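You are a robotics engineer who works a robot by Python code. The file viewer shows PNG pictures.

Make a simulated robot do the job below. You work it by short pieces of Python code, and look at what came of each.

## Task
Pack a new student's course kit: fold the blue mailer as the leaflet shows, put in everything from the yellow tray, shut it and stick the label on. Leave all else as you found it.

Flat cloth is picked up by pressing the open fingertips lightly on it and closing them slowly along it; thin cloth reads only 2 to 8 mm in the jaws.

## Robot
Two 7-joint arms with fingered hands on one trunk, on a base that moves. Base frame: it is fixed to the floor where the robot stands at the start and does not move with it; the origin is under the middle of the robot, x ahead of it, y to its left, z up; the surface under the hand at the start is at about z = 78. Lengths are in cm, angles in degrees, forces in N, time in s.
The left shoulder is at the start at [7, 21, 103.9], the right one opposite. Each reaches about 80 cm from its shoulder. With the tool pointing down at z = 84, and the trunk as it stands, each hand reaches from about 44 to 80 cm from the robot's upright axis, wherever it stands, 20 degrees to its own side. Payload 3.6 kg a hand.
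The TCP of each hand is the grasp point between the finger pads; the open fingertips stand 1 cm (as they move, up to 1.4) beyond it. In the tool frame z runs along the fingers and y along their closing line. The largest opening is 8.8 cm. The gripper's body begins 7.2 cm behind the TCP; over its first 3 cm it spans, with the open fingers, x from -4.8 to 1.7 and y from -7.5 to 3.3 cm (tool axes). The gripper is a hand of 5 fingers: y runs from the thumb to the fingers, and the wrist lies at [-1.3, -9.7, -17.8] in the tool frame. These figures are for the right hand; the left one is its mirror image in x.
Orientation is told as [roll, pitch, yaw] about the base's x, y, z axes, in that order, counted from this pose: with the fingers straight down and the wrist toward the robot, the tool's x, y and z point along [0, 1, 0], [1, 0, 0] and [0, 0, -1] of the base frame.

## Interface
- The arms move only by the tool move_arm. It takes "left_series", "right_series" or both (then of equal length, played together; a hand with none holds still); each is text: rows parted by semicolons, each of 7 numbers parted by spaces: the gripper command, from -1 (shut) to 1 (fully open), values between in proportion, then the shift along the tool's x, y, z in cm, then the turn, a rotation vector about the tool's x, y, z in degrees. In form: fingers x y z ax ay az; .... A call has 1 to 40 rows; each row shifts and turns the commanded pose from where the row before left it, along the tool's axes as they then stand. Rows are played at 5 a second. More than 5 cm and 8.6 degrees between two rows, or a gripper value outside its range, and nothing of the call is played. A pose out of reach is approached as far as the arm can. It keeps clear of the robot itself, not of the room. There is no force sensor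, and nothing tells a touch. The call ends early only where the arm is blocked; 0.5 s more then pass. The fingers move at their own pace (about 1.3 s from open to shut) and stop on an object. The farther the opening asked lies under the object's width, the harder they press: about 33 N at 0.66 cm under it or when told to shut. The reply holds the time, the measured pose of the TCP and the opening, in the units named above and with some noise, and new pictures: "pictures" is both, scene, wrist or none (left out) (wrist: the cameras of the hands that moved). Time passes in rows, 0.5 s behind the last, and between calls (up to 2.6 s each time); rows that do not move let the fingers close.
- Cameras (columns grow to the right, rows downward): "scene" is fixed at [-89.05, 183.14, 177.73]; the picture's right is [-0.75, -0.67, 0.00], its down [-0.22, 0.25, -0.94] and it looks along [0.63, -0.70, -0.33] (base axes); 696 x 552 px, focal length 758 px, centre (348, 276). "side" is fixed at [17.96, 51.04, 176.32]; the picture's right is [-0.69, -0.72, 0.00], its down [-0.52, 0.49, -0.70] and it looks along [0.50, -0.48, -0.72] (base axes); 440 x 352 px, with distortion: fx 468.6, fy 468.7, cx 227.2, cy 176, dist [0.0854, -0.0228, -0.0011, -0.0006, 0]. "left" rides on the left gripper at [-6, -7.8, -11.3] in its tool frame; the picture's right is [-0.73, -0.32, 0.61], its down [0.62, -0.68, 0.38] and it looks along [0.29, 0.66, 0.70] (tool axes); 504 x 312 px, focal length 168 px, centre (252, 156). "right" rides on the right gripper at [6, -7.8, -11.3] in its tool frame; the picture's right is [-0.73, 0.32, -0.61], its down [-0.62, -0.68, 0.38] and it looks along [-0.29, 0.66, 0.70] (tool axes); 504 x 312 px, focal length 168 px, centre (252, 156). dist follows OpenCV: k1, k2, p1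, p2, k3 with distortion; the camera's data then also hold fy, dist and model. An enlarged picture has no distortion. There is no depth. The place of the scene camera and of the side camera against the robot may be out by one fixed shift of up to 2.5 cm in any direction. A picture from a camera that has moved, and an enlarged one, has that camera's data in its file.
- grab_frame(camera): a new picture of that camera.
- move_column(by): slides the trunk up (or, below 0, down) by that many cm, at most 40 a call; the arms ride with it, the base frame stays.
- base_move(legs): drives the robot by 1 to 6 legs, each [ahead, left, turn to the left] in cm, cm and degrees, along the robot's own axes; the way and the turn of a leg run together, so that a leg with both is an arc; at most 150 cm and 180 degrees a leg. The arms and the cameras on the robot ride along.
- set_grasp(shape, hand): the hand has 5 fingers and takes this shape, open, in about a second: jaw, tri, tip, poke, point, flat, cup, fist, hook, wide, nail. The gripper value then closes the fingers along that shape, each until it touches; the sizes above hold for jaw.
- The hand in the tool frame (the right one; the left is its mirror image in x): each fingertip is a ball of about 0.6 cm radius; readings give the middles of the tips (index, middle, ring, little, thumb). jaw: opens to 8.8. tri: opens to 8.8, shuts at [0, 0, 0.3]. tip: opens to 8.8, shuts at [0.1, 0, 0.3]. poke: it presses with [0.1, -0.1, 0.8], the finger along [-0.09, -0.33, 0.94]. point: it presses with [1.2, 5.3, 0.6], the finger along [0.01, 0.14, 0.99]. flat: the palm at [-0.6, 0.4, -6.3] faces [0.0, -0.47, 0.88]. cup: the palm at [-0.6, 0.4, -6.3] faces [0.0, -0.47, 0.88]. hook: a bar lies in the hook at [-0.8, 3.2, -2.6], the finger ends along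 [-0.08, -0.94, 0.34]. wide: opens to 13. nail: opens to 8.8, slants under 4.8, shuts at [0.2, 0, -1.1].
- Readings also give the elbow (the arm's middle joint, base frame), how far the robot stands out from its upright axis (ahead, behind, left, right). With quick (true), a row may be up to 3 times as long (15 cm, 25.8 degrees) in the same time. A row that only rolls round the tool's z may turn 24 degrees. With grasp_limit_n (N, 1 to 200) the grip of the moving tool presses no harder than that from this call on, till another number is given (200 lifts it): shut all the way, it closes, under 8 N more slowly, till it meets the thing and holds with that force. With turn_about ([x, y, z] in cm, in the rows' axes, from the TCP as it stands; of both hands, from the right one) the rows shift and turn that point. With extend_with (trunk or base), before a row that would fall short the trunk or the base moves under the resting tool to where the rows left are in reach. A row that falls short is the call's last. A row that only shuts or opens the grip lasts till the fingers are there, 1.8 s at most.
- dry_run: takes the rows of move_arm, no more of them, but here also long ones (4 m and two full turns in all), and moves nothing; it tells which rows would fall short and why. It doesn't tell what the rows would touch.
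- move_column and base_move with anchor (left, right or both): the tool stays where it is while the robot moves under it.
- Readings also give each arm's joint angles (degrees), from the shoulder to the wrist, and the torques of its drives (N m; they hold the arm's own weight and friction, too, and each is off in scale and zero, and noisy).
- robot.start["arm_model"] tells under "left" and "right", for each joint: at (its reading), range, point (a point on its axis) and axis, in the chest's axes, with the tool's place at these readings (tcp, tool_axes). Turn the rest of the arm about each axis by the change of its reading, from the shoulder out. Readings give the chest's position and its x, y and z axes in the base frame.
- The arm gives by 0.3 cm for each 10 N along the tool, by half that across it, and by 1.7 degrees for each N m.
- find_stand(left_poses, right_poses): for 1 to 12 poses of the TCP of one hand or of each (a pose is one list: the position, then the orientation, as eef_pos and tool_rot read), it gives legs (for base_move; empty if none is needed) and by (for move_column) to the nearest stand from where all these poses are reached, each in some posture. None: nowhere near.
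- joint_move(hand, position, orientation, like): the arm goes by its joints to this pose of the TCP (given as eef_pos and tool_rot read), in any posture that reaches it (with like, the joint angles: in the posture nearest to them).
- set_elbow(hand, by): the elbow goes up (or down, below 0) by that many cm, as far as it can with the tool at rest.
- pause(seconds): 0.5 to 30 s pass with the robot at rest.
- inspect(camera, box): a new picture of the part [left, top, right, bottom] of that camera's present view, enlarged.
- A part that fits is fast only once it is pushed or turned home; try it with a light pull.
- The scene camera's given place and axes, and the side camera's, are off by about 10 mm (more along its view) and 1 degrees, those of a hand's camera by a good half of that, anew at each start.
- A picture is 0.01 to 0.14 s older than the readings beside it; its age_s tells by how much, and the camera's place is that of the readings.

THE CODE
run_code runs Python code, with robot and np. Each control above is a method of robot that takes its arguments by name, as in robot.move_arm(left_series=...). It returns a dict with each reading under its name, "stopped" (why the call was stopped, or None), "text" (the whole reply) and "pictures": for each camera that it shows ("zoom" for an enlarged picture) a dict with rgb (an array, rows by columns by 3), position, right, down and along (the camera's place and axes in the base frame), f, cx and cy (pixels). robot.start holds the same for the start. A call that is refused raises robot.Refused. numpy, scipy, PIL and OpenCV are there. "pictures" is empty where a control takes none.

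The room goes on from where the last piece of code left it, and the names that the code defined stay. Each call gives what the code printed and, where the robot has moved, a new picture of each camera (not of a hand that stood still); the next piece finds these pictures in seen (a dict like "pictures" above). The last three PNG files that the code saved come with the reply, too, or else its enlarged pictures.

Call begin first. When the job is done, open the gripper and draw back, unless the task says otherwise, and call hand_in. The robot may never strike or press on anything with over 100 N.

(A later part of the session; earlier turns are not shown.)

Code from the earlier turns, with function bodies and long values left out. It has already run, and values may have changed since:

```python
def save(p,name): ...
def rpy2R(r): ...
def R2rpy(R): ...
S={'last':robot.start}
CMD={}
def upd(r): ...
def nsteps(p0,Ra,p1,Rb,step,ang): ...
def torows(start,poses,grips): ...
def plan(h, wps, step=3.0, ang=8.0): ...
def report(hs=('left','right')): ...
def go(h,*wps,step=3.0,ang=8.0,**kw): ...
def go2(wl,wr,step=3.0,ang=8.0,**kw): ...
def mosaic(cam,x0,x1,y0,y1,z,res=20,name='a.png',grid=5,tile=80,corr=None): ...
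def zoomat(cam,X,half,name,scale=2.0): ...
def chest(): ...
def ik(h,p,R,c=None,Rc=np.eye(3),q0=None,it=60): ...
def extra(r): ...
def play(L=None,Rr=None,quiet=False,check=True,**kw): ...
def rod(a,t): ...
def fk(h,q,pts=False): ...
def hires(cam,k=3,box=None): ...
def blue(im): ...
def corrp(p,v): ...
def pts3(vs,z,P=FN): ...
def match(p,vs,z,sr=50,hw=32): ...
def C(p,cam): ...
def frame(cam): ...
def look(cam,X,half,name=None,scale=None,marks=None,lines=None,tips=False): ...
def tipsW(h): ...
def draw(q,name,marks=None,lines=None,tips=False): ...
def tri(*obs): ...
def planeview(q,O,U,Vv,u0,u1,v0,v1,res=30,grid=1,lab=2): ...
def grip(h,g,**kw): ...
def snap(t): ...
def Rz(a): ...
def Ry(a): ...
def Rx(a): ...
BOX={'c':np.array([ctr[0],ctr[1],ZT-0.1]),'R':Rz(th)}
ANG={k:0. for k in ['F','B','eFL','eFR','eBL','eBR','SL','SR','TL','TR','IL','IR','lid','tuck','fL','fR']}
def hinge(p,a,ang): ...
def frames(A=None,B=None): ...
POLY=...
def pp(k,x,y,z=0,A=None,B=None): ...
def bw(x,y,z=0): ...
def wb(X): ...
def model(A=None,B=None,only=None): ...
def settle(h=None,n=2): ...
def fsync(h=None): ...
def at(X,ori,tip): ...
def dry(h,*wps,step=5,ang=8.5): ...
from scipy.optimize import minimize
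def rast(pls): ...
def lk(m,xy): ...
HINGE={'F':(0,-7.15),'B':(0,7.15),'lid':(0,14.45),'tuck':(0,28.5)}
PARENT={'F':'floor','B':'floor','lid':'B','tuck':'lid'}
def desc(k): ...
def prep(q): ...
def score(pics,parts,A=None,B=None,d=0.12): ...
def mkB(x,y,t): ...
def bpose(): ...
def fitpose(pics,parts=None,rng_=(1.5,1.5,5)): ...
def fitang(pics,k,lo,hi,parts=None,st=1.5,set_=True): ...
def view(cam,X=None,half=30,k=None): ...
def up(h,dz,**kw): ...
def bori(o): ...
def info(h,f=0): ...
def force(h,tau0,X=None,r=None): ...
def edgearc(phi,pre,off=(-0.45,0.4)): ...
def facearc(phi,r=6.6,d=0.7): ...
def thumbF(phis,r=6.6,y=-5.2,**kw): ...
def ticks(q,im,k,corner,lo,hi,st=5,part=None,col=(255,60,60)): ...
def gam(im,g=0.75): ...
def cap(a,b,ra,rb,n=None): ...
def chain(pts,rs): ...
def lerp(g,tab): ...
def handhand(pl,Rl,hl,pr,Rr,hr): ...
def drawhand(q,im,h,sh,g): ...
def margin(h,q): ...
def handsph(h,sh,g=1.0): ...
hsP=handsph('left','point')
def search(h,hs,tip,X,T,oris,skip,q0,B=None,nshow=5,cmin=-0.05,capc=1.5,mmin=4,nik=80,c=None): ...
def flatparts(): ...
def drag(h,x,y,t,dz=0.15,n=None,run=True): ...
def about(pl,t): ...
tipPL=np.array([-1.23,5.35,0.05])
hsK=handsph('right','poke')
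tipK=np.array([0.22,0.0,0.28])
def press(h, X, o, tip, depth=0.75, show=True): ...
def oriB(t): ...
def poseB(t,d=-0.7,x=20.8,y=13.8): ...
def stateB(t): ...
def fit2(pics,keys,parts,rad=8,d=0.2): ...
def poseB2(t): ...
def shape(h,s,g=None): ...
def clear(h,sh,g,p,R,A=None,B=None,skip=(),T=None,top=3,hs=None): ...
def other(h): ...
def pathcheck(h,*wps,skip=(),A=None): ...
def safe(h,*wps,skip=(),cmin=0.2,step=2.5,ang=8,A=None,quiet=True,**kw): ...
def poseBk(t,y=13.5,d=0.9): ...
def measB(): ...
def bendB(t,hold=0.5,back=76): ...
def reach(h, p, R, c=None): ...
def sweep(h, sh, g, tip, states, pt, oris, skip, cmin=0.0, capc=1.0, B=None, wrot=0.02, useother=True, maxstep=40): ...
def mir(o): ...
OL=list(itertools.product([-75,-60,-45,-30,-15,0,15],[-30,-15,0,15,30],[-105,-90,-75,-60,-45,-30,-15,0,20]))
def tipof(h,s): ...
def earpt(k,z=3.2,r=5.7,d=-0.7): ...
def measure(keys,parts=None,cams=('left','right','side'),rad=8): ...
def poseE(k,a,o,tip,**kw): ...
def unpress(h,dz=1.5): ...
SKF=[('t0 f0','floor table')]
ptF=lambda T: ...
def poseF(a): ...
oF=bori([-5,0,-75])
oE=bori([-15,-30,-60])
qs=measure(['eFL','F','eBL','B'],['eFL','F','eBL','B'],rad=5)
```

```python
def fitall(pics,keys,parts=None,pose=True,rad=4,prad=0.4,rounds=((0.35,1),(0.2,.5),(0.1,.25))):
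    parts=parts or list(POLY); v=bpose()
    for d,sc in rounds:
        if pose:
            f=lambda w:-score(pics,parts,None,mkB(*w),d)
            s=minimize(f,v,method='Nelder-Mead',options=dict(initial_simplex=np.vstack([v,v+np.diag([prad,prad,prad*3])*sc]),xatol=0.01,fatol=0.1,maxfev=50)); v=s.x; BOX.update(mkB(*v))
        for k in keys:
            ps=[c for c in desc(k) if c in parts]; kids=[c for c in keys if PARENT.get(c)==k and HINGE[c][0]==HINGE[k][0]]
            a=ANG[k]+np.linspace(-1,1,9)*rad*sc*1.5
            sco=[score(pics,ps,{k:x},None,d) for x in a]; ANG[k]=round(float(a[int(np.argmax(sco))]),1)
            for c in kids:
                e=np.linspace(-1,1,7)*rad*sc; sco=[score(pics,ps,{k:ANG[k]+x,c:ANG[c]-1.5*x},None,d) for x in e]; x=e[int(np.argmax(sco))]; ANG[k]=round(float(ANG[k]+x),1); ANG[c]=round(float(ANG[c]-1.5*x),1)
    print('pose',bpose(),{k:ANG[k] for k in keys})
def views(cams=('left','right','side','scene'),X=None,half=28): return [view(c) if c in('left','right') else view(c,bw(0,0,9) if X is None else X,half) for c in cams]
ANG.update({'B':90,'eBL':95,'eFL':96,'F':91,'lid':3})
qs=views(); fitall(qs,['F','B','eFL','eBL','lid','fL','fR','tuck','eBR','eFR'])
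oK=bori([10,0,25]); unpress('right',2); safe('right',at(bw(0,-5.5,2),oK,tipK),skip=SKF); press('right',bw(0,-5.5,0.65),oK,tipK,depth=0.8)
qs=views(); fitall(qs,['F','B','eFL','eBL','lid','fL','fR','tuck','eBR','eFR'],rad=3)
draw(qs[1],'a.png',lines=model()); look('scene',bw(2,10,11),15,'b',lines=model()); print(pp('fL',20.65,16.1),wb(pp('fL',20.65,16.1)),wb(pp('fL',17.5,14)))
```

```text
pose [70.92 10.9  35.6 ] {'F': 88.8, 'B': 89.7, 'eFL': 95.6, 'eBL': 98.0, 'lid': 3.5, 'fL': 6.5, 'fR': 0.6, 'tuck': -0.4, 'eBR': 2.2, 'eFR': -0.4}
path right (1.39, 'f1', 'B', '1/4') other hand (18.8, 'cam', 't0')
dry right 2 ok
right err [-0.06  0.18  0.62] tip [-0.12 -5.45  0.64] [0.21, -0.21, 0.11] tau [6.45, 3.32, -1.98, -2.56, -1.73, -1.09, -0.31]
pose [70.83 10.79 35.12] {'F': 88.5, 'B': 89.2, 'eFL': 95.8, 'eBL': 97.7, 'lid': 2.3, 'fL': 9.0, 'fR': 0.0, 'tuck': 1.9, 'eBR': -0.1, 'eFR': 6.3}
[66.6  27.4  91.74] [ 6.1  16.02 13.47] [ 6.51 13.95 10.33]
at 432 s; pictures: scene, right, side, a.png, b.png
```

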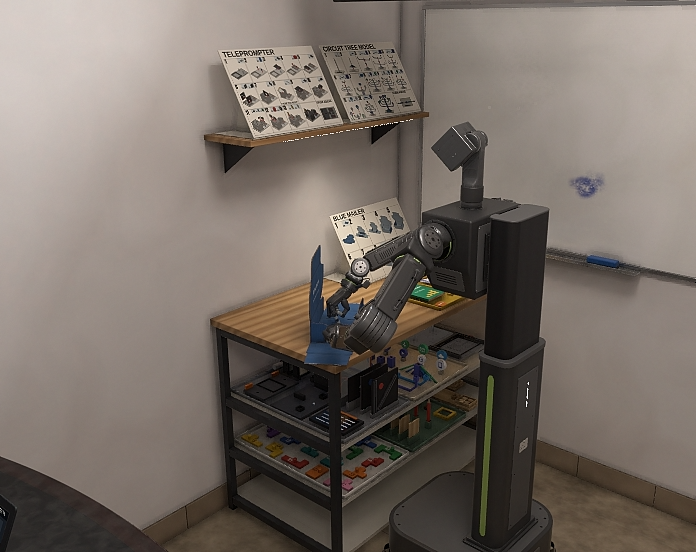

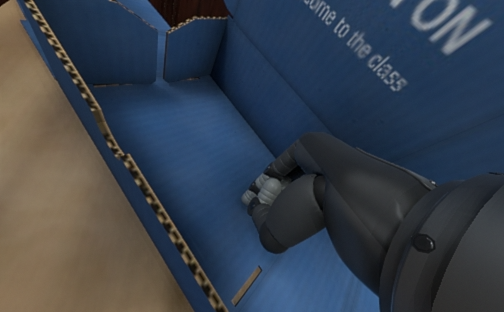

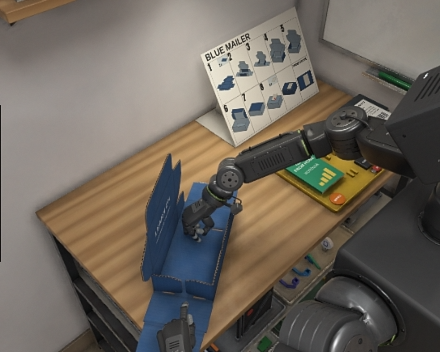

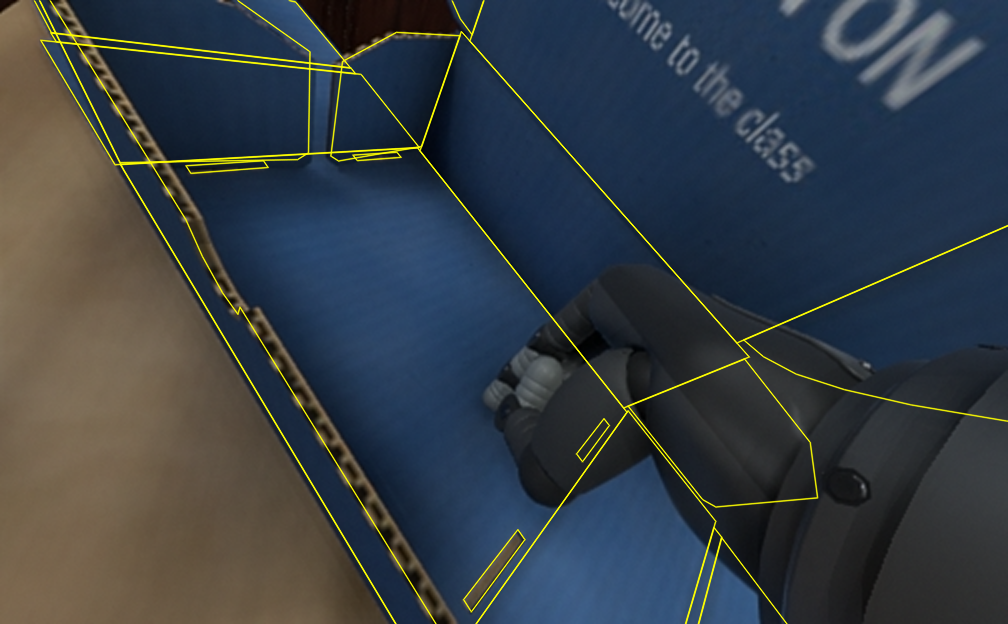

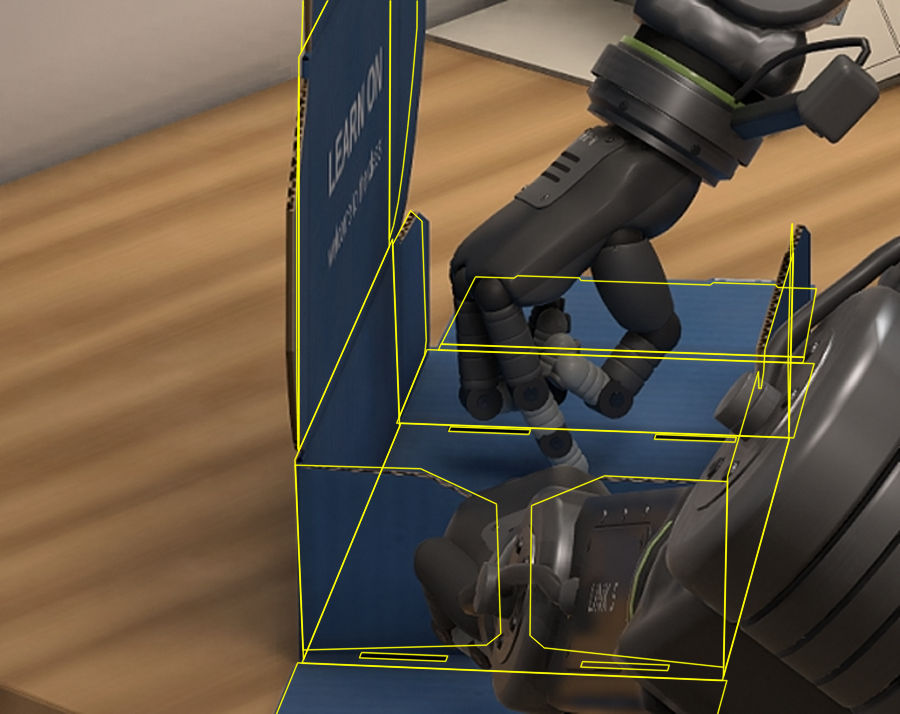

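```python
ANG.update({'fL':7,'eFR':2,'eBR':2,'fR':2,'tuck':1})
oP=bori([-45,-15,-35])
safe('left',at(bw(1,16,13),bori([-30,-20,-50]),tipPL),at(bw(4.5,14.5,15),oP,tipPL))
go('left',at(bw(7.4,14.5,15),oP,tipPL),at(bw(4.5,14.5,15),oP,tipPL),step=0.5,quiet=True)
ANG.update({'B':87,'lid':1,'fL':5}); qs=views(); fitall(qs,['B','lid','fL'],rad=3,pose=False); print(wb(pp('fL',20.65,16.1)),wb(pp('fL',17.5,14)))
look('side',bw(6,12,11),9,'a',lines=model(only=['B','lid','fL','eBL']))
def stS(s,g=None):
    e=min(14,0.42*s); 
    if g is None: return {'SL':s,'TL':e,'IL':e}
    return {'SL':s,'TL':max(g/2,g-34) if False else g/2,'IL':g/2}
ptS=lambda T:(T['IL']@[3.5,24.3,-0.7,1])[:3]
sweep('left','point',1,tipPL,[stS(8),stS(30),stS(60),stS(91),stS(91,60),stS(91,90),stS(91,120)],ptS,OL+[(-90,p_,y_) for p_ in [-15,0,15] for y_ in [-30,-15,0]],[('t0','IL')],cmin=-0.05)
```

```text
path left (0.9, 'f0', 'fL', '16/16') other hand (19.6, 't0', 'palm')
dry left 6 ok
pose [70.83 10.79 35.12] {'B': 87.1, 'lid': -2.3, 'fL': 3.9}
[ 7.65 16.09 13.5 ] [ 7.51 13.99 10.35]
   {'SL': 8, 'TL': 3.36, 'IL': 3.36} (-90, 15, -15) ([(0.19, 'f0', 'IL'), (1.8, 't0', 'table')], 39)
   {'SL': 30, 'TL': 12.6, 'IL': 12.6} (-90, 15, -15) ([(0.57, 'f0', 'IL'), (4.14, 'f3', 'table')], 50)
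   {'SL': 60, 'TL': 14, 'IL': 14} (-90, 15, -15) ([(0.68, 'f0', 'IL'), (3.41, 't0', 'fL')], 64)
   {'SL': 91, 'TL': 14, 'IL': 14} (-60, 30, 0) ([(0.68, 'f0', 'IL'), (3.84, 't0', 'lid')], 46)
   {'SL': 91, 'TL': 30.0, 'IL': 30.0} (-15, 30, 20) ([(0.67, 'f0', 'IL'), (3.6, 'f0', 'lid')], 45)
   {'SL': 91, 'TL': 45.0, 'IL': 45.0} (-15, 30, 20) ([(0.61, 'f0', 'IL'), (3.35, 'f0', 'lid')], 46)
   {'SL': 91, 'TL': 60.0, 'IL': 60.0} (-15, 30, 20) ([(0.39, 'f0', 'IL'), (1.2, 'f3', 'TL')], 47)
at 437 s; pictures: scene, left, side, a.png
```

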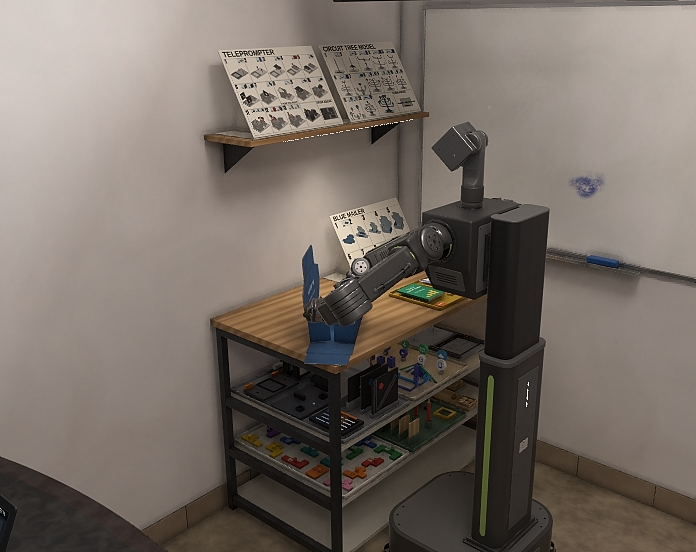

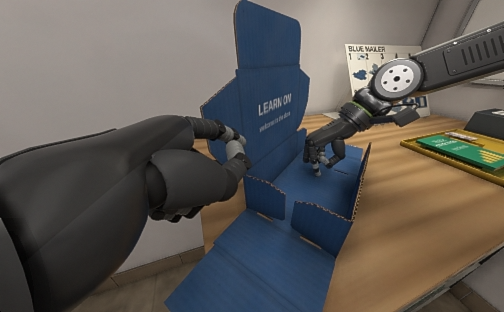

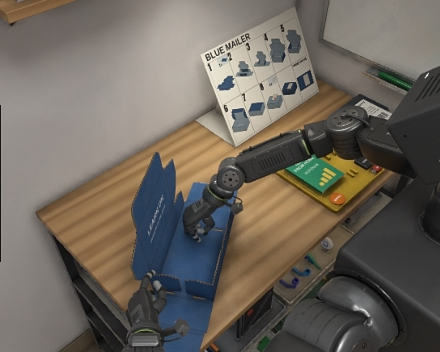

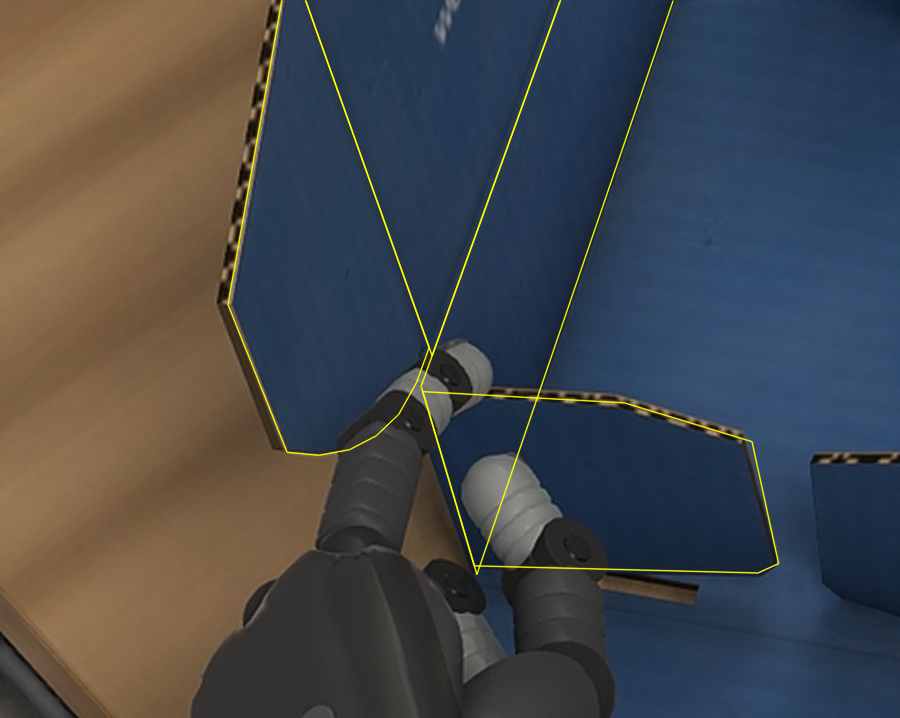

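```python
OS={0:[-95,10,-15],30:[-85,15,-15],60:[-65,20,-20],91:[-45,20,-25],123:[-25,20,-20],153:[-15,15,-15],183:[-5,15,-10]}
def oriT(tab,t): ks=sorted(tab); return bori([np.interp(t,ks,[tab[k][i] for k in ks]) for i in range(3)])
def stU(u): return stS(u) if u<=91 else stS(91,28+u-91)
def poseS(u,d=-0.7,y=24.3): return at(pp('IL',4.2,y,d,A=stU(u)),oriT(OS,u),tipPL)
for u in [0,30,60,91,123,153,183]: print(u,clear('left','point',1,*poseS(u),A=stU(u),skip=[('t0','IL')]),handhand(*poseS(u),hsP,*CMD['right'],hsK))
safe('left',at(bw(3,24,14),oriT(OS,60),tipPL),at(bw(4.2,30,6),oriT(OS,0),tipPL),poseS(0,-1.5,30),poseS(0,-1.5))
if dry('left',*[poseS(u) for u in [0,30,60,91,123,153,183]]):
    go('left',*[poseS(u) for u in list(range(0,91,6))],step=1.5,quiet=True)
    ANG.update(stU(90)); qs=views(); fitall(qs,['SL','TL','IL'],rad=6,pose=False)
    save(np.vstack([draw(qs[0],None,lines=model(only=['SL','TL','IL'])),draw(qs[1],None,lines=model(only=['SL','TL','IL']))]),'a.png')
```

```text
0 [(0.09, 'f0', 'IL'), (1.23, 't0', 'table'), (4.84, 't0', 'TL')] (28.4, 't0', 'f0')
30 [(0.53, 'f0', 'IL'), (4.76, 'f3', 'table'), (4.83, 't0', 'TL')] (24.9, 't0', 'palm')
60 [(0.6, 'f0', 'IL'), (2.56, 'f0', 'fL'), (4.84, 't0', 'TL')] (19.7, 't0', 'palm')
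91 [(0.63, 'f0', 'IL'), (1.28, 'palm', 'fL'), (2.72, 'f0', 'lid')] (13.3, 't0', 'palm')
123 [(0.66, 'f0', 'IL'), (1.88, 'palm', 'fL'), (2.34, 'palm', 'lid')] (10.1, 't0', 'palm')
153 [(0.63, 'f0', 'IL'), (2.69, 'f0', 'lid'), (2.78, 't0', 'B')] (8.4, 't0', 'palm')
183 [(0.51, 'f0', 'IL'), (0.91, 'f2', 'TL'), (1.42, 'f2', 'eBL')] (8.8, 't0', 'palm')
path left (0.74, 't4', 'IL', '48/48') other hand (20.2, 't0', 'palm')
dry left 14 ok
dry left 16 ok
pose [70.83 10.79 35.12] {'SL': 86.6, 'TL': 19.8, 'IL': 15.5}
at 447 s; pictures: scene, left, side, a.png
```

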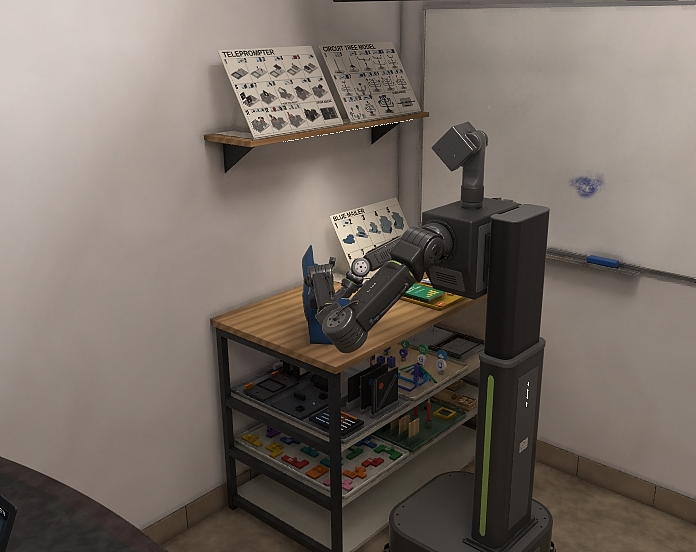

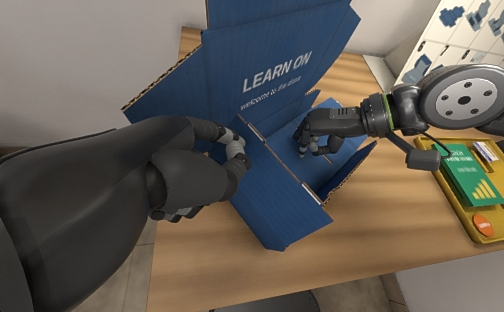

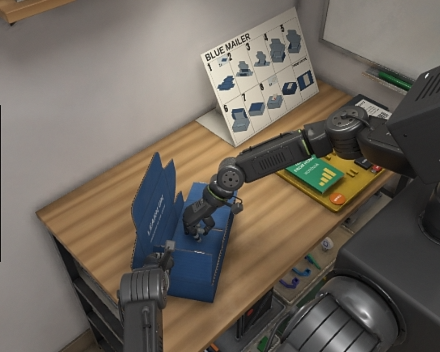

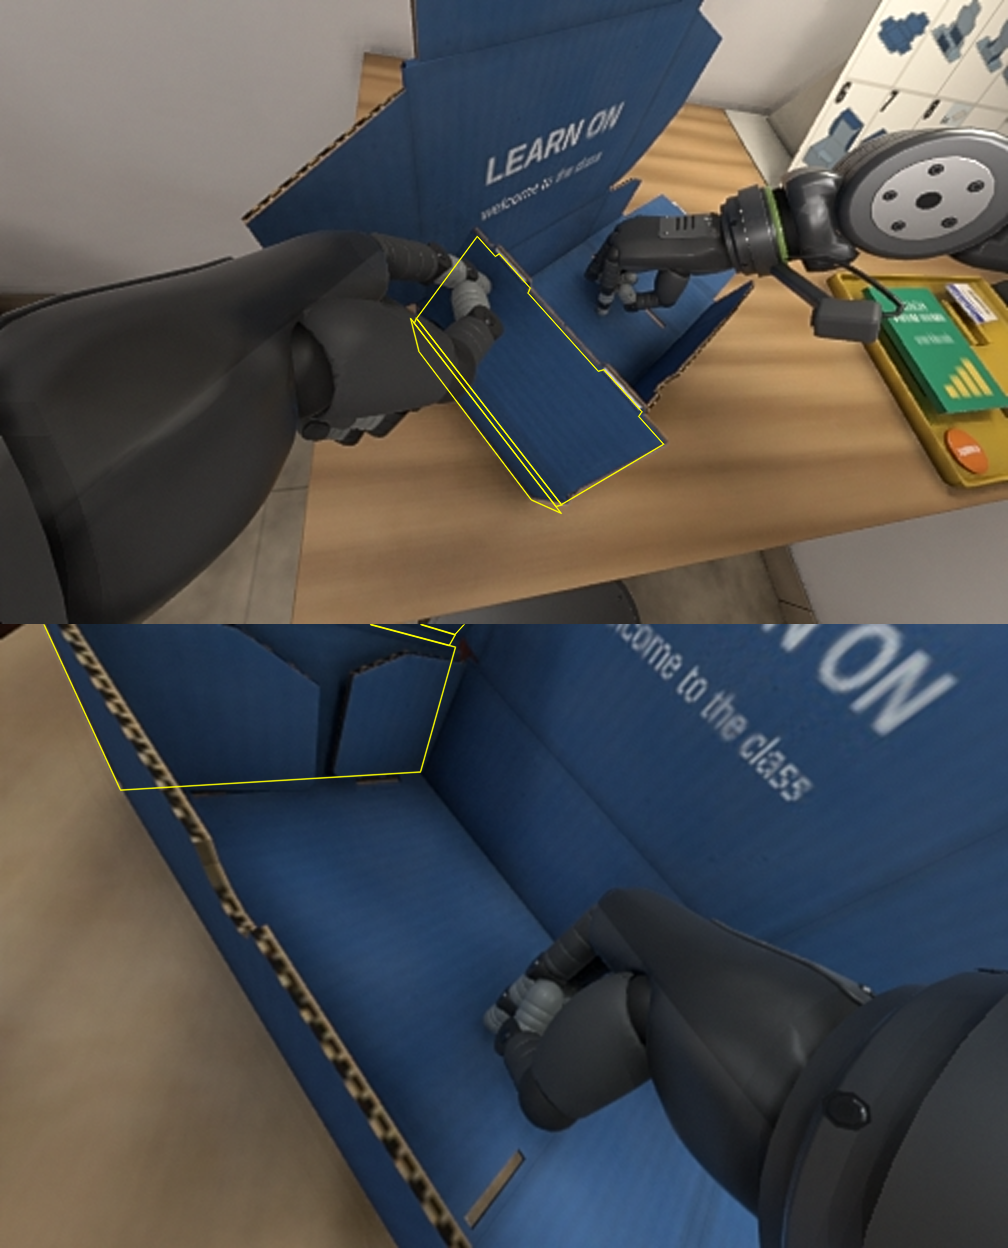

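```python
go('left',*[poseS(u) for u in list(range(98,154,7))],step=1.0,quiet=True); info('left')
ANG.update(stU(147)); qs=views(('left','right','side')); fitall(qs,['SL','TL','IL'],rad=6,pose=False); im1=draw(qs[0],None,lines=model(only=['SL','TL','IL']))
go('left',*[poseS(u) for u in list(range(154,184,7))],step=1.0,quiet=True); info('left')
ANG.update(stU(182)); qs=views(('left','right','side')); fitall(qs,['SL','TL','IL'],rad=6,pose=False)
save(np.vstack([im1,draw(qs[0],None,lines=model(only=['SL','TL','IL']))]),'a.png')
q=look('left',bw(-7,10,6.5),4); save(gam(q['rgb']),'b.png')
```

```text
left err [0.24 0.05 0.08] tip [4.24 4.75 9.02] [-1.22, 5.17, 0.11] tau [9.73, 2.4, 4.12, 0.8, 0.31, 0.06, -0.05]
pose [70.83 10.79 35.12] {'SL': 90.3, 'TL': 40.5, 'IL': 42.0}
left err [0.11 0.01 0.08] tip [4.23 4.84 5.63] [-1.34, 5.29, 0.0] tau [10.98, 0.69, 4.35, 0.12, 0.28, -0.13, 0.01]
pose [70.83 10.79 35.12] {'SL': 90.6, 'TL': 57.5, 'IL': 56.9}
at 452 s; pictures: scene, left, side, a.png, b.png
```

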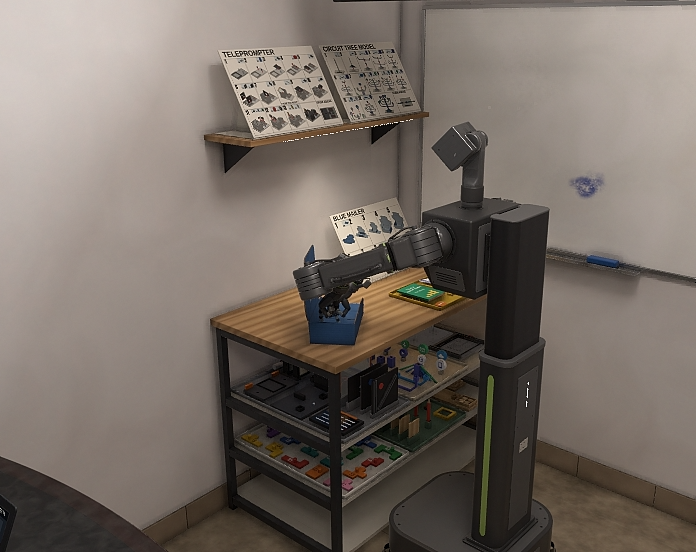

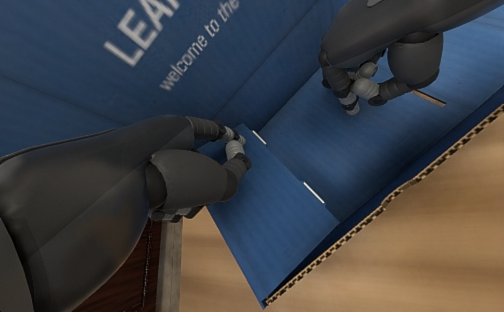

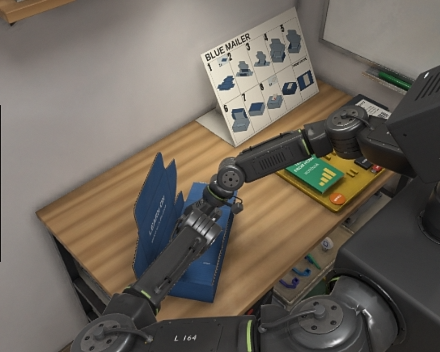

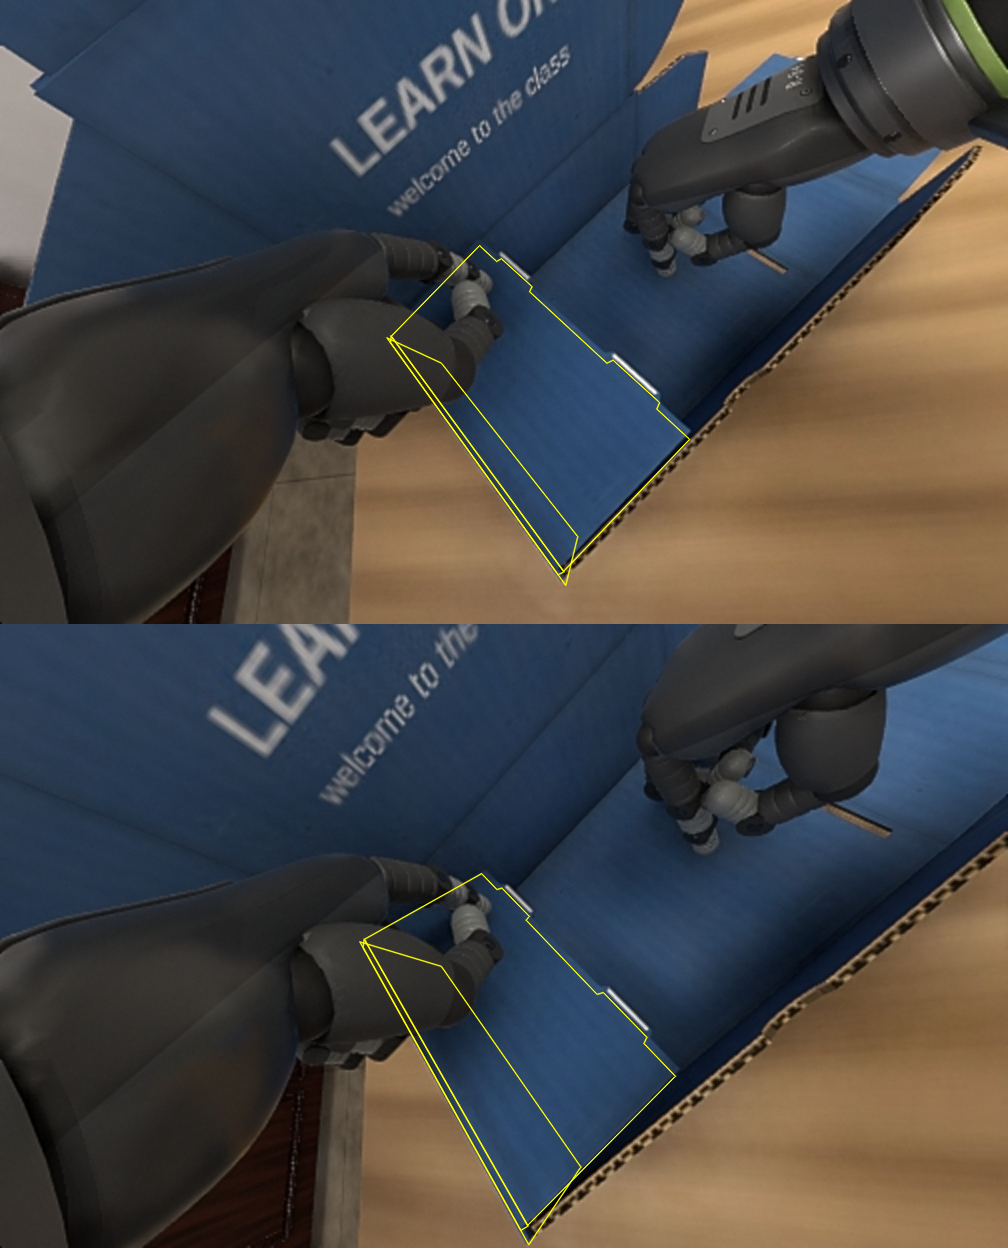

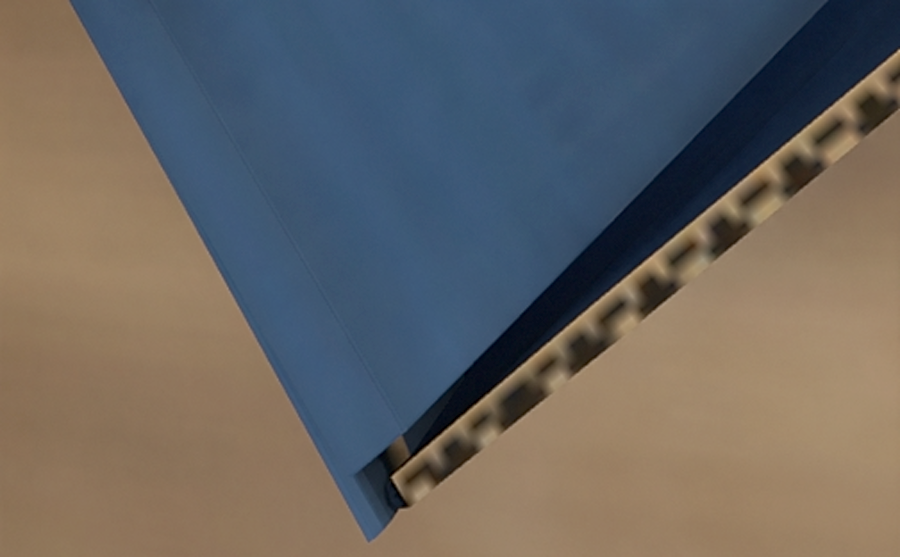

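```python
w=[poseS(u) for u in [175,165,153,140,125]]
for s,g in [(85,58),(78,55),(70,52),(62,50),(54,48),(48,46)]:
    w.append(at(pp('IL',4.2,24.3,-0.7,A=stS(s,g)),oriT(OS,s+g-28),tipPL))
go('left',*w,step=1.0,quiet=True); info('left')
ANG.update(stS(58,52)); qs=views(); fitall(qs,['SL','TL','IL'],rad=8,pose=False,rounds=((0.6,2),(0.35,1),(0.2,.5),(0.1,.25)))
save(np.vstack([draw(qs[0],None,lines=model(only=['SL','TL','IL']))]),'a.png')
```

```text
left err [0.21 0.16 0.12] tip [ 4.34 16.32 11.75] [-1.2, 5.2, 0.03] tau [4.86, 5.79, 4.38, 0.17, 0.25, 0.7, -0.02]
pose [70.83 10.79 35.12] {'SL': 65.5, 'TL': 39.5, 'IL': 29.0}
at 456 s; pictures: scene, left, side, a.png
```

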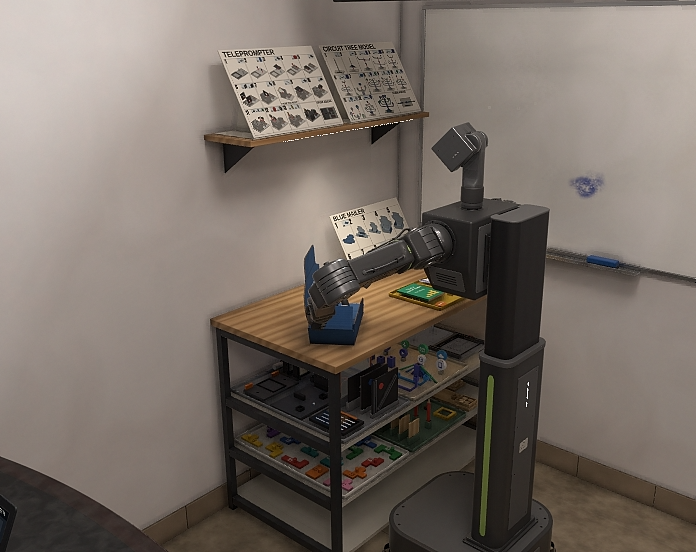

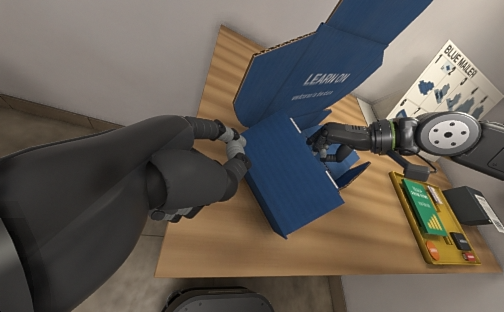

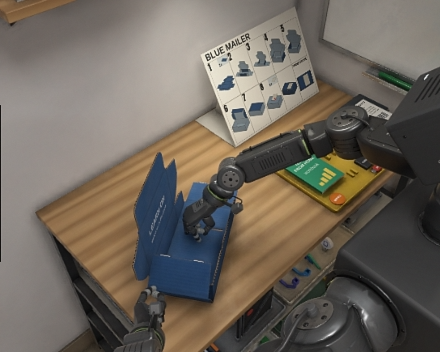

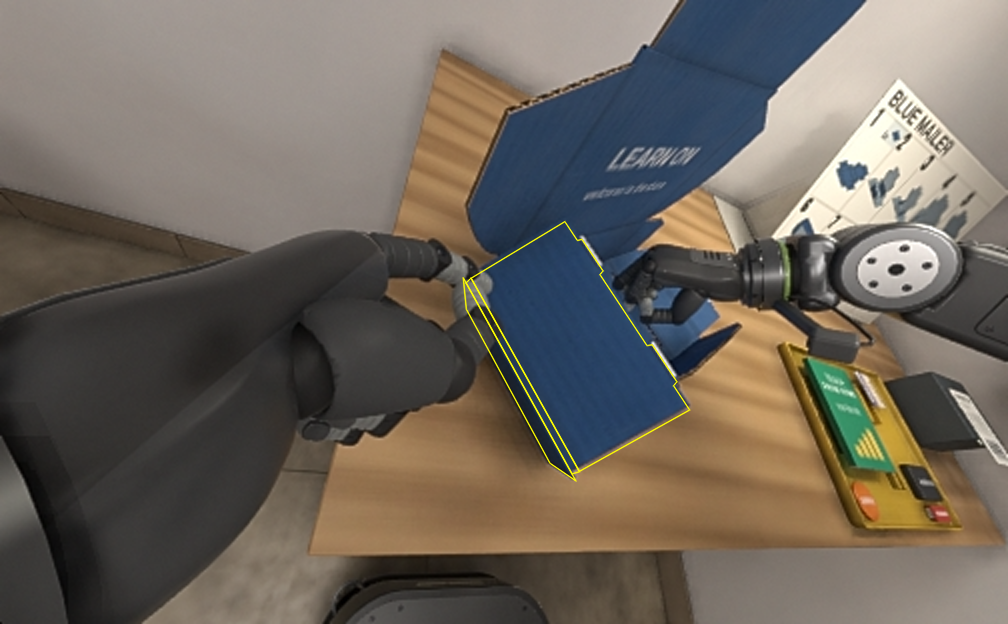

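```python
def pinchpose(n,s,g,rho=4.6,rt=3.4,x0=-1.0,tmax=42,tmin=-6,squeeze=0.0,dy=0.0):
    sg=1 if n=='L' else -1; A={'S'+n:s,'T'+n:g/2,'I'+n:g/2}
    F=wb(pp('I'+n,0,sg*(18.75+rho),-0.72,A=A)); Th=wb(pp('S'+n,0,sg*(10.8+rt),-0.72,A=A))
    d=F-Th; tilt=np.degrees(np.arctan2(d[2],-sg*d[1])); t=float(np.clip(tilt,tmin,tmax))
    R=rpy2R([0,-t,-90*sg]); y=R[:,1]
    nrm=BOX['R'].T@frames(A)['S'+n][:3,2]
    D=(nrm@d)/(nrm@y) if tilt<=tmax else 10.0
    D=min(10.0,D+max(0,0))-squeeze; gr=(D-1.2)/4.4-1
    p=F+y*(-squeeze/2)-y*D/2-R[:,2]*0.25; p[0]=x0; p[1]-=sg*dy
    return bw(*p),BOX['R']@R,float(np.clip(gr,-1,1))
def stN(n,s,g): return {'S'+n:s,'T'+n:g/2,'I'+n:g/2}
SEQ=[(58,62),(65,68),(75,70),(85,74),(91,80),(91,95),(91,110),(91,125),(91,140),(91,155),(90.5,168),(90,180)]
for s,g in SEQ:
    p,R,gr=pinchpose('L',s,g); q,e=ik('left',p,R,q0=[60,70,-80,100,110,-40,0])
    print((s,g),wb(p),R2rpy(BOX['R'].T@R).round(),'g%.2f'%gr,clear('left','jaw',gr,p,R,A=stN('L',s,g),skip=[('t0 t1 t2','IL'),('t4','SL eFL eBL'),('t0 t1 t2 t3','eFL eBL')]),handhand(p,R,handsph('left','jaw',gr),*CMD['right'],hsK)[0],'ik %.1f %.0f'%(e,margin('left',q)))
```

```text
(58, 62) [-1.   16.91  8.02] [  0. -42. -90.] g1.00 [(0.51, 'f1', 'IL'), (3.88, 't1', 'TL'), (4.1, 't4', 'table')] 17.2 ik 0.0 1
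(65, 68) [-1.   15.08  7.95] [  0. -42. -90.] g1.00 [(0.61, 'f1', 'IL'), (3.89, 't1', 'TL'), (4.03, 't4', 'table')] 15.4 ik 0.0 11
(75, 70) [-1.   13.02  7.73] [  0. -42. -90.] g1.00 [(0.68, 'f1', 'IL'), (3.81, 't4', 'table'), (3.85, 't0', 'TL')] 13.4 ik 0.0 20
(85, 74) [-1.   10.97  6.99] [  0. -42. -90.] g1.00 [(0.68, 'f0', 'IL'), (3.07, 't4', 'table'), (3.19, 'f4', 'SL')] 11.3 ik 0.0 28
(91, 80) [-1.    9.73  6.07] [  0. -42. -90.] g1.00 [(0.58, 'f0', 'IL'), (2.15, 't4', 'table'), (2.42, 'f4', 'SL')] 9.9 ik 0.0 32
(91, 95) [-1.    8.67  5.89] [  0. -38. -90.] g0.42 [(0.59, 'f0', 'IL'), (0.7, 'f4', 'SL'), (1.55, 'f4', 'eFL')] 9.4 ik 0.0 37
(91, 110) [-1.    8.66  5.28] [ -0. -29. -90.] g0.25 [(0.58, 'f0', 'IL'), (0.64, 'f4', 'SL'), (1.49, 'f4', 'eFL')] 9.2 ik 0.0 34
(91, 125) [-1.    8.81  4.69] [ -0. -21. -90.] g0.06 [(0.59, 'f0', 'IL'), (0.59, 'f4', 'SL'), (1.44, 'f4', 'eFL')] 9.2 ik 0.0 33
(91, 140) [-1.    9.11  4.16] [  0. -12. -90.] g-0.16 [(0.55, 'f4', 'SL'), (0.61, 'f0', 'IL'), (1.4, 'f4', 'eFL')] 9.2 ik 0.0 32
(91, 155) [-1.    9.52  3.74] [  0.  -2. -90.] g-0.38 [(0.46, 'f4', 'SL'), (0.6, 'f0', 'IL'), (1.09, 'f4', 'TL')] 9.3 ik 0.0 32
(90.5, 168) [-1.    9.98  3.45] [  0.   6. -90.] g-0.59 [(0.32, 'f4', 'SL'), (0.5, 'f0', 'IL'), (0.67, 'f4', 'TL')] 9.9 ik 0.0 33
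(90, 180) [-1.   10.47  3.11] [  0.   6. -90.] g-0.81 [(-0.03, 'f2', 'eBL'), (0.04, 'f0', 'eFL'), (0.29, 't3', 'IL')] 10.9 ik 0.0 33
at 456 s; pictures: none, as the robot has not moved
```

```python
safe('left',at(bw(0,21,17),bori([-30,-10,-70]),tipPL)); shape('left','jaw')
p,R,gr=pinchpose('L',60,64)
safe('left',(p+BOX['R']@[0,1,3],R),(p,R),cmin=0.1)
w=[pinchpose('L',s,g) for s,g in SEQ[1:10]]
if dry('left',*w):
    go('left',*w,step=0.6,ang=3,quiet=True); upd(robot.pause(seconds=0.5)); report(['left']); print(wb(tipsW('left')))
    ANG.update(stN('L',90,153)); qs=views(('left','right','side')); fitall(qs,['SL','TL','IL'],rad=4,pose=False)
    q=look('right',bw(0,9,2),9); q2=look('left',bw(-3,9,4),7); save(np.vstack([gam(draw(q,None,lines=model(only=['SL','TL','IL','floor']))),gam(q2['rgb'])]),'a.png')
```

```text
path left (2.92, 'f0', 'fL', '1/17') other hand (20.5, 't0', 'palm')
dry left 8 ok
path left (1.05, 't1', 'IL', '20/20') other hand (16.6, 't1', 'palm')
dry left 6 ['row 3, 4, 5, 6 (row 3: joint 3, 5 at its end (1 is at the shoulder); short by 1.0 cm and 4.0 degrees; another posture of the arm reaches the last pose; with extend_with the robot looks for a place from which the rows are in reach)']
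Traceback (most recent call last):
  File "code69", line 4, in <module>
    safe('left',(p+BOX['R']@[0,1,3],R),(p,R),cmin=0.1)
    ~~~~^^^^^^^^^^^^^^^^^^^^^^^^^^^^^^^^^^^^^^^^^^^^^^
  File "code51", line 29, in safe
    if not dry(h,*wps): raise RuntimeError('out of reach')
                        ^^^^^^^^^^^^^^^^^^^^^^^^^^^^^^^^^^
RuntimeError: out of reach
at 461 s; pictures: scene, left, side
```

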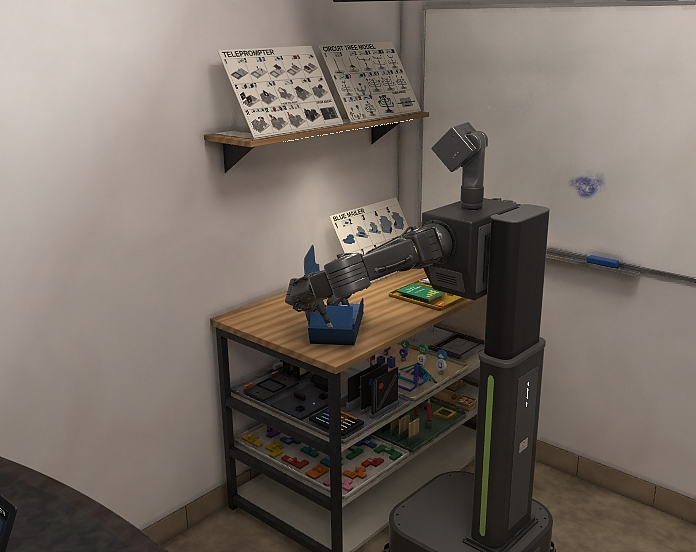

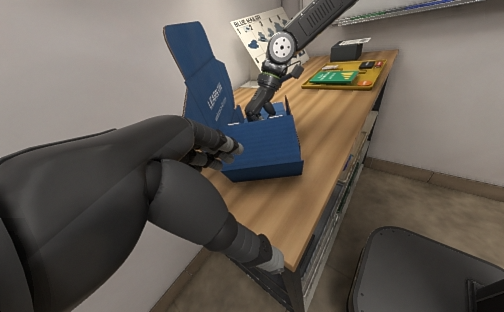

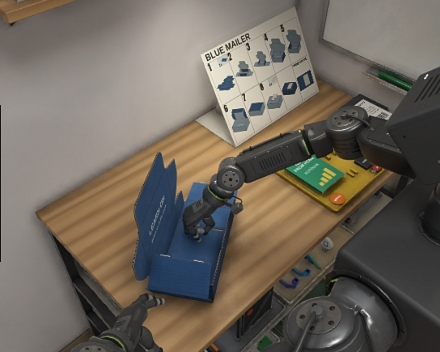

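```python
report(['left'])
for tm in [[15,18,22,26,30,34],[20,22,25,28,30,32],[25,25,28,32,36,40]]:
    w=[pinchpose('L',s,g,tmax=(tm+[42]*9)[i]) for i,(s,g) in enumerate(SEQ)]
    print(tm,[clear('left','jaw',gr,p,R,A=stN('L',*SEQ[i]),skip=[('t0 t1 t2','IL'),('t4','SL eFL eBL')])[0] for i,(p,R,gr) in enumerate(w[:7])],[round(x[2],2) for x in w])
    dry('left',(w[0][0]+[0,0,3],w[0][1]),*w)
```

```text
left pos [55.15 31.82 93.94] rpy [-30.   -9.9 -34.8] w 7.66 err [0.02 0.01 0.16] aerr 0.1 q [64, 98, -91, 119, 143, -36, -48]
[15, 18, 22, 26, 30, 34] [(0.21, 'f1', 'IL'), (0.4, 'f1', 'IL'), (0.55, 'f1', 'IL'), (0.67, 'f1', 'IL'), (0.68, 'f0', 'IL'), (0.51, 'f0', 'IL'), (0.58, 'f0', 'IL')] [1.0, 1.0, 1.0, 1.0, 1.0, 1.0, 0.25, 0.06, -0.16, -0.38, -0.59, -0.81]
dry left 19 ['row 17, 18 (row 17: joint 3, 5 at its end (1 is at the shoulder); short by 0.2 cm and 4.0 degrees; another posture of the arm reaches the last pose; with extend_with the robot looks for a place from which the rows are in reach)']
[20, 22, 25, 28, 30, 32] [(0.27, 'f1', 'IL'), (0.44, 'f1', 'IL'), (0.57, 'f1', 'IL'), (0.68, 'f1', 'IL'), (0.68, 'f0', 'IL'), (0.53, 'f0', 'IL'), (0.58, 'f0', 'IL')] [1.0, 1.0, 1.0, 1.0, 1.0, 1.0, 0.25, 0.06, -0.16, -0.38, -0.59, -0.81]
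dry left 19 ['row 17, 18 (row 17: joint 3, 5 at its end (1 is at the shoulder); short by 0.2 cm and 4.0 degrees; another posture of the arm reaches the last pose; with extend_with the robot looks for a place from which the rows are in reach)']
[25, 25, 28, 32, 36, 40] [(0.33, 'f1', 'IL'), (0.47, 'f1', 'IL'), (0.6, 'f1', 'IL'), (0.7, 'f1', 'IL'), (0.63, 'f0', 'IL'), (0.59, 'f0', 'IL'), (0.58, 'f0', 'IL')] [1.0, 1.0, 1.0, 1.0, 1.0, 0.42, 0.25, 0.06, -0.16, -0.38, -0.59, -0.81]
dry left 19 ['row 17, 18 (row 17: joint 3, 5 at its end (1 is at the shoulder); short by 0.2 cm and 4.0 degrees; another posture of the arm reaches the last pose; with extend_with the robot looks for a place from which the rows are in reach)']
at 464 s; pictures: scene, side
```

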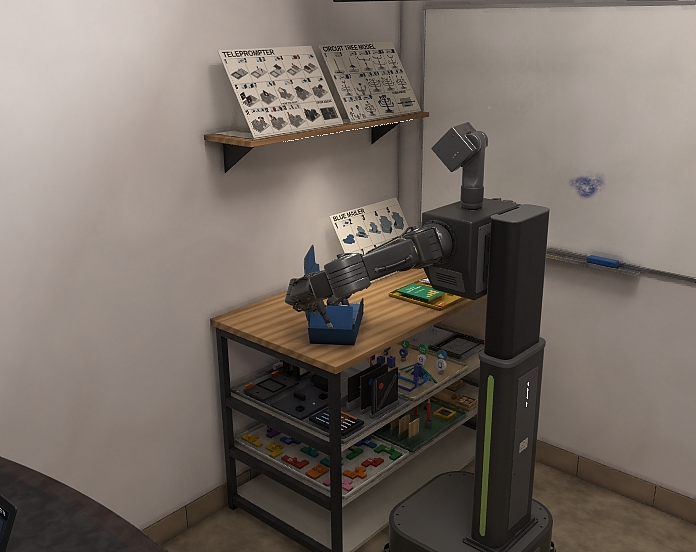

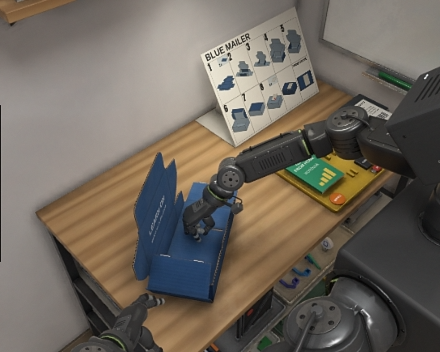

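```python
print(S['last']['left_elbow'])
r=upd(robot.set_elbow(hand='left',by=-12)); print(r['stopped'],extra(r),r['left_elbow']); report(['left'])
tm=[25,25,28,32,36,40]
w=[pinchpose('L',s,g,tmax=(tm+[42]*9)[i]) for i,(s,g) in enumerate(SEQ)]
dry('left',(w[0][0]+[0,0,3],w[0][1]),*w)
for p,R,gr in w[::2]+[w[-1]]: print(ik('left',p,R)[0].round())
```

```text
[26.43, 54.86, 119.47]
None {'left hand out of reach, approached as far as the arm can': 'row 1'} [23.35, 53.98, 113.1]
left pos [55.17 31.81 93.98] rpy [-30.1 -10.  -34.9] w 8.13 err [ 0.04 -0.    0.2 ] aerr 0.1 q [130, 106, -147, 119, 123, -47, -32]
dry left 19 ['row 17, 18 (row 17: joint 3, 5 at its end (1 is at the shoulder); short by 0.2 cm and 4.0 degrees; another posture of the arm reaches the last pose; with extend_with the robot looks for a place from which the rows are in reach)']
[  55.   83.  -94.  120.  164.   -9. -105.]
[  47.   76.  -85.  118.  164.   -7. -105.]
[  21.   65.  -57.  109.  161.  -12. -111.]
[  43.   64.  -81.  109.  163.   -4. -106.]
[  97.   49. -144.  112.  137.   11.  -55.]
[  94.   47. -132.  110.   61.  -23.   25.]
[  93.   48. -132.  111.   61.  -23.   24.]
at 469 s; pictures: scene, side
```

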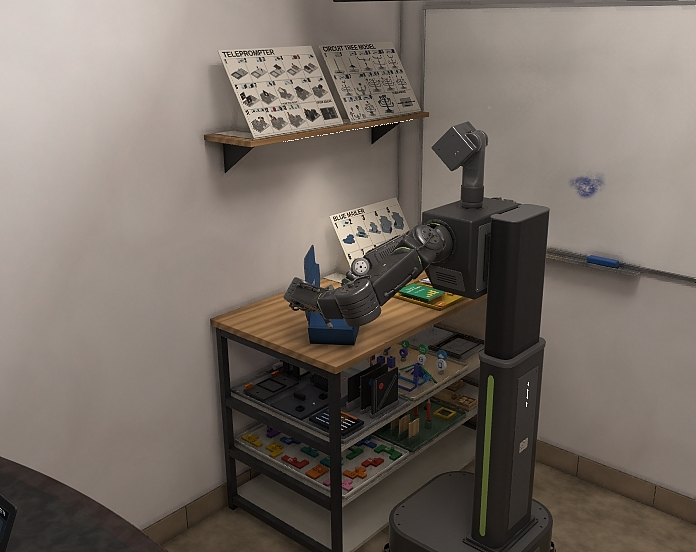

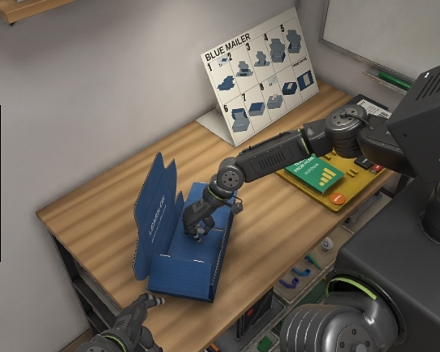

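```python
def pinchpose(n,s,g,rho=4.6,rt=3.4,x0=-1.0,tmax=25,tmin=-4,squeeze=0.0,dy=0.0,roll=0.0):
    sg=1 if n=='L' else -1; A=stN(n,s,g)
    F=wb(pp('I'+n,0,sg*(18.75+rho),-0.72,A=A)); Th=wb(pp('S'+n,0,sg*(10.8+rt),-0.72,A=A))
    d=F-Th; tilt=np.degrees(np.arctan2(d[2],-sg*d[1])); t=float(np.clip(tilt,tmin,tmax))
    R=rpy2R([0,-t,-90*sg]); y=R[:,1]; R=rod(y,np.radians(roll*sg))@R
    Ms=BOX['R'].T@frames(A)['S'+n][:3,:3]; nrm=Ms[:,2]
    D=(nrm@d)/(nrm@y); hit=(F-y*D-Th)@Ms[:,1]*sg+rt
    if hit>6.3: D+=min(3,(hit-6.3)*2)
    D=min(10.0,D)-squeeze; gr=(D-1.2)/4.4-1
    p=F+y*(-squeeze/2)-y*D/2-R[:,2]*0.25; p[0]=x0; p[1]-=sg*dy
    return bw(*p),BOX['R']@R,float(np.clip(gr,-1,1))
r=upd(robot.set_elbow(hand='left',by=4)); report(['left']); print(r['left_elbow'])
for tmax,roll in [(25,0),(18,0),(25,10),(25,-10),(18,10),(18,-10)]:
    w=[pinchpose('L',s,g,tmax=tmax,roll=roll) for s,g in SEQ]
    print(tmax,roll,min([clear('left','jaw',gr,p,R,A=stN('L',*SEQ[i]),skip=[('t0 t1 t2','IL'),('t4','SL eFL eBL')])[0] for i,(p,R,gr) in enumerate(w[:-1])]),[round(x[2],2) for x in w])
    dry('left',(w[0][0]+[0,0,3],w[0][1]),*w,step=2,ang=4)
```

```text
left pos [55.18 31.83 93.98] rpy [-30.1 -10.  -34.9] w 8.13 err [0.05 0.02 0.2 ] aerr 0.1 q [111, 101, -133, 119, 131, -42, -38]
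[24.44, 54.58, 116.43]
25 0 (0.2, 'f1', 'IL') [0.5, 0.56, 0.6, 0.69, 0.27, 0.2, 0.19, 0.06, -0.16, -0.38, -0.59, -0.81]
dry left 30 ['row 27, 28, 29 (row 27: joint 3, 5 at its end (1 is at the shoulder); short by 0.2 cm and 4.0 degrees; another posture of the arm reaches the last pose; with extend_with the robot looks for a place from which the rows are in reach)']
18 0 (0.12, 'f1', 'IL') [0.52, 0.57, 0.58, 0.65, 0.56, 0.12, 0.12, 0.03, -0.16, -0.38, -0.59, -0.81]
dry left 28 ok
25 10 (0.32, 'f1', 'IL') [0.5, 0.56, 0.6, 0.69, 0.27, 0.2, 0.19, 0.06, -0.16, -0.38, -0.59, -0.81]
dry left 32 ok
25 -10 (0.06, 'f1', 'IL') [0.5, 0.56, 0.6, 0.69, 0.27, 0.2, 0.19, 0.06, -0.16, -0.38, -0.59, -0.81]
dry left 28 ok
18 10 (0.23, 'f1', 'IL') [0.52, 0.57, 0.58, 0.65, 0.56, 0.12, 0.12, 0.03, -0.16, -0.38, -0.59, -0.81]
dry left 30 ok
18 -10 (-0.0, 'f1', 'IL') [0.52, 0.57, 0.58, 0.65, 0.56, 0.12, 0.12, 0.03, -0.16, -0.38, -0.59, -0.81]
dry left 26 ok
at 475 s; pictures: scene, side
```

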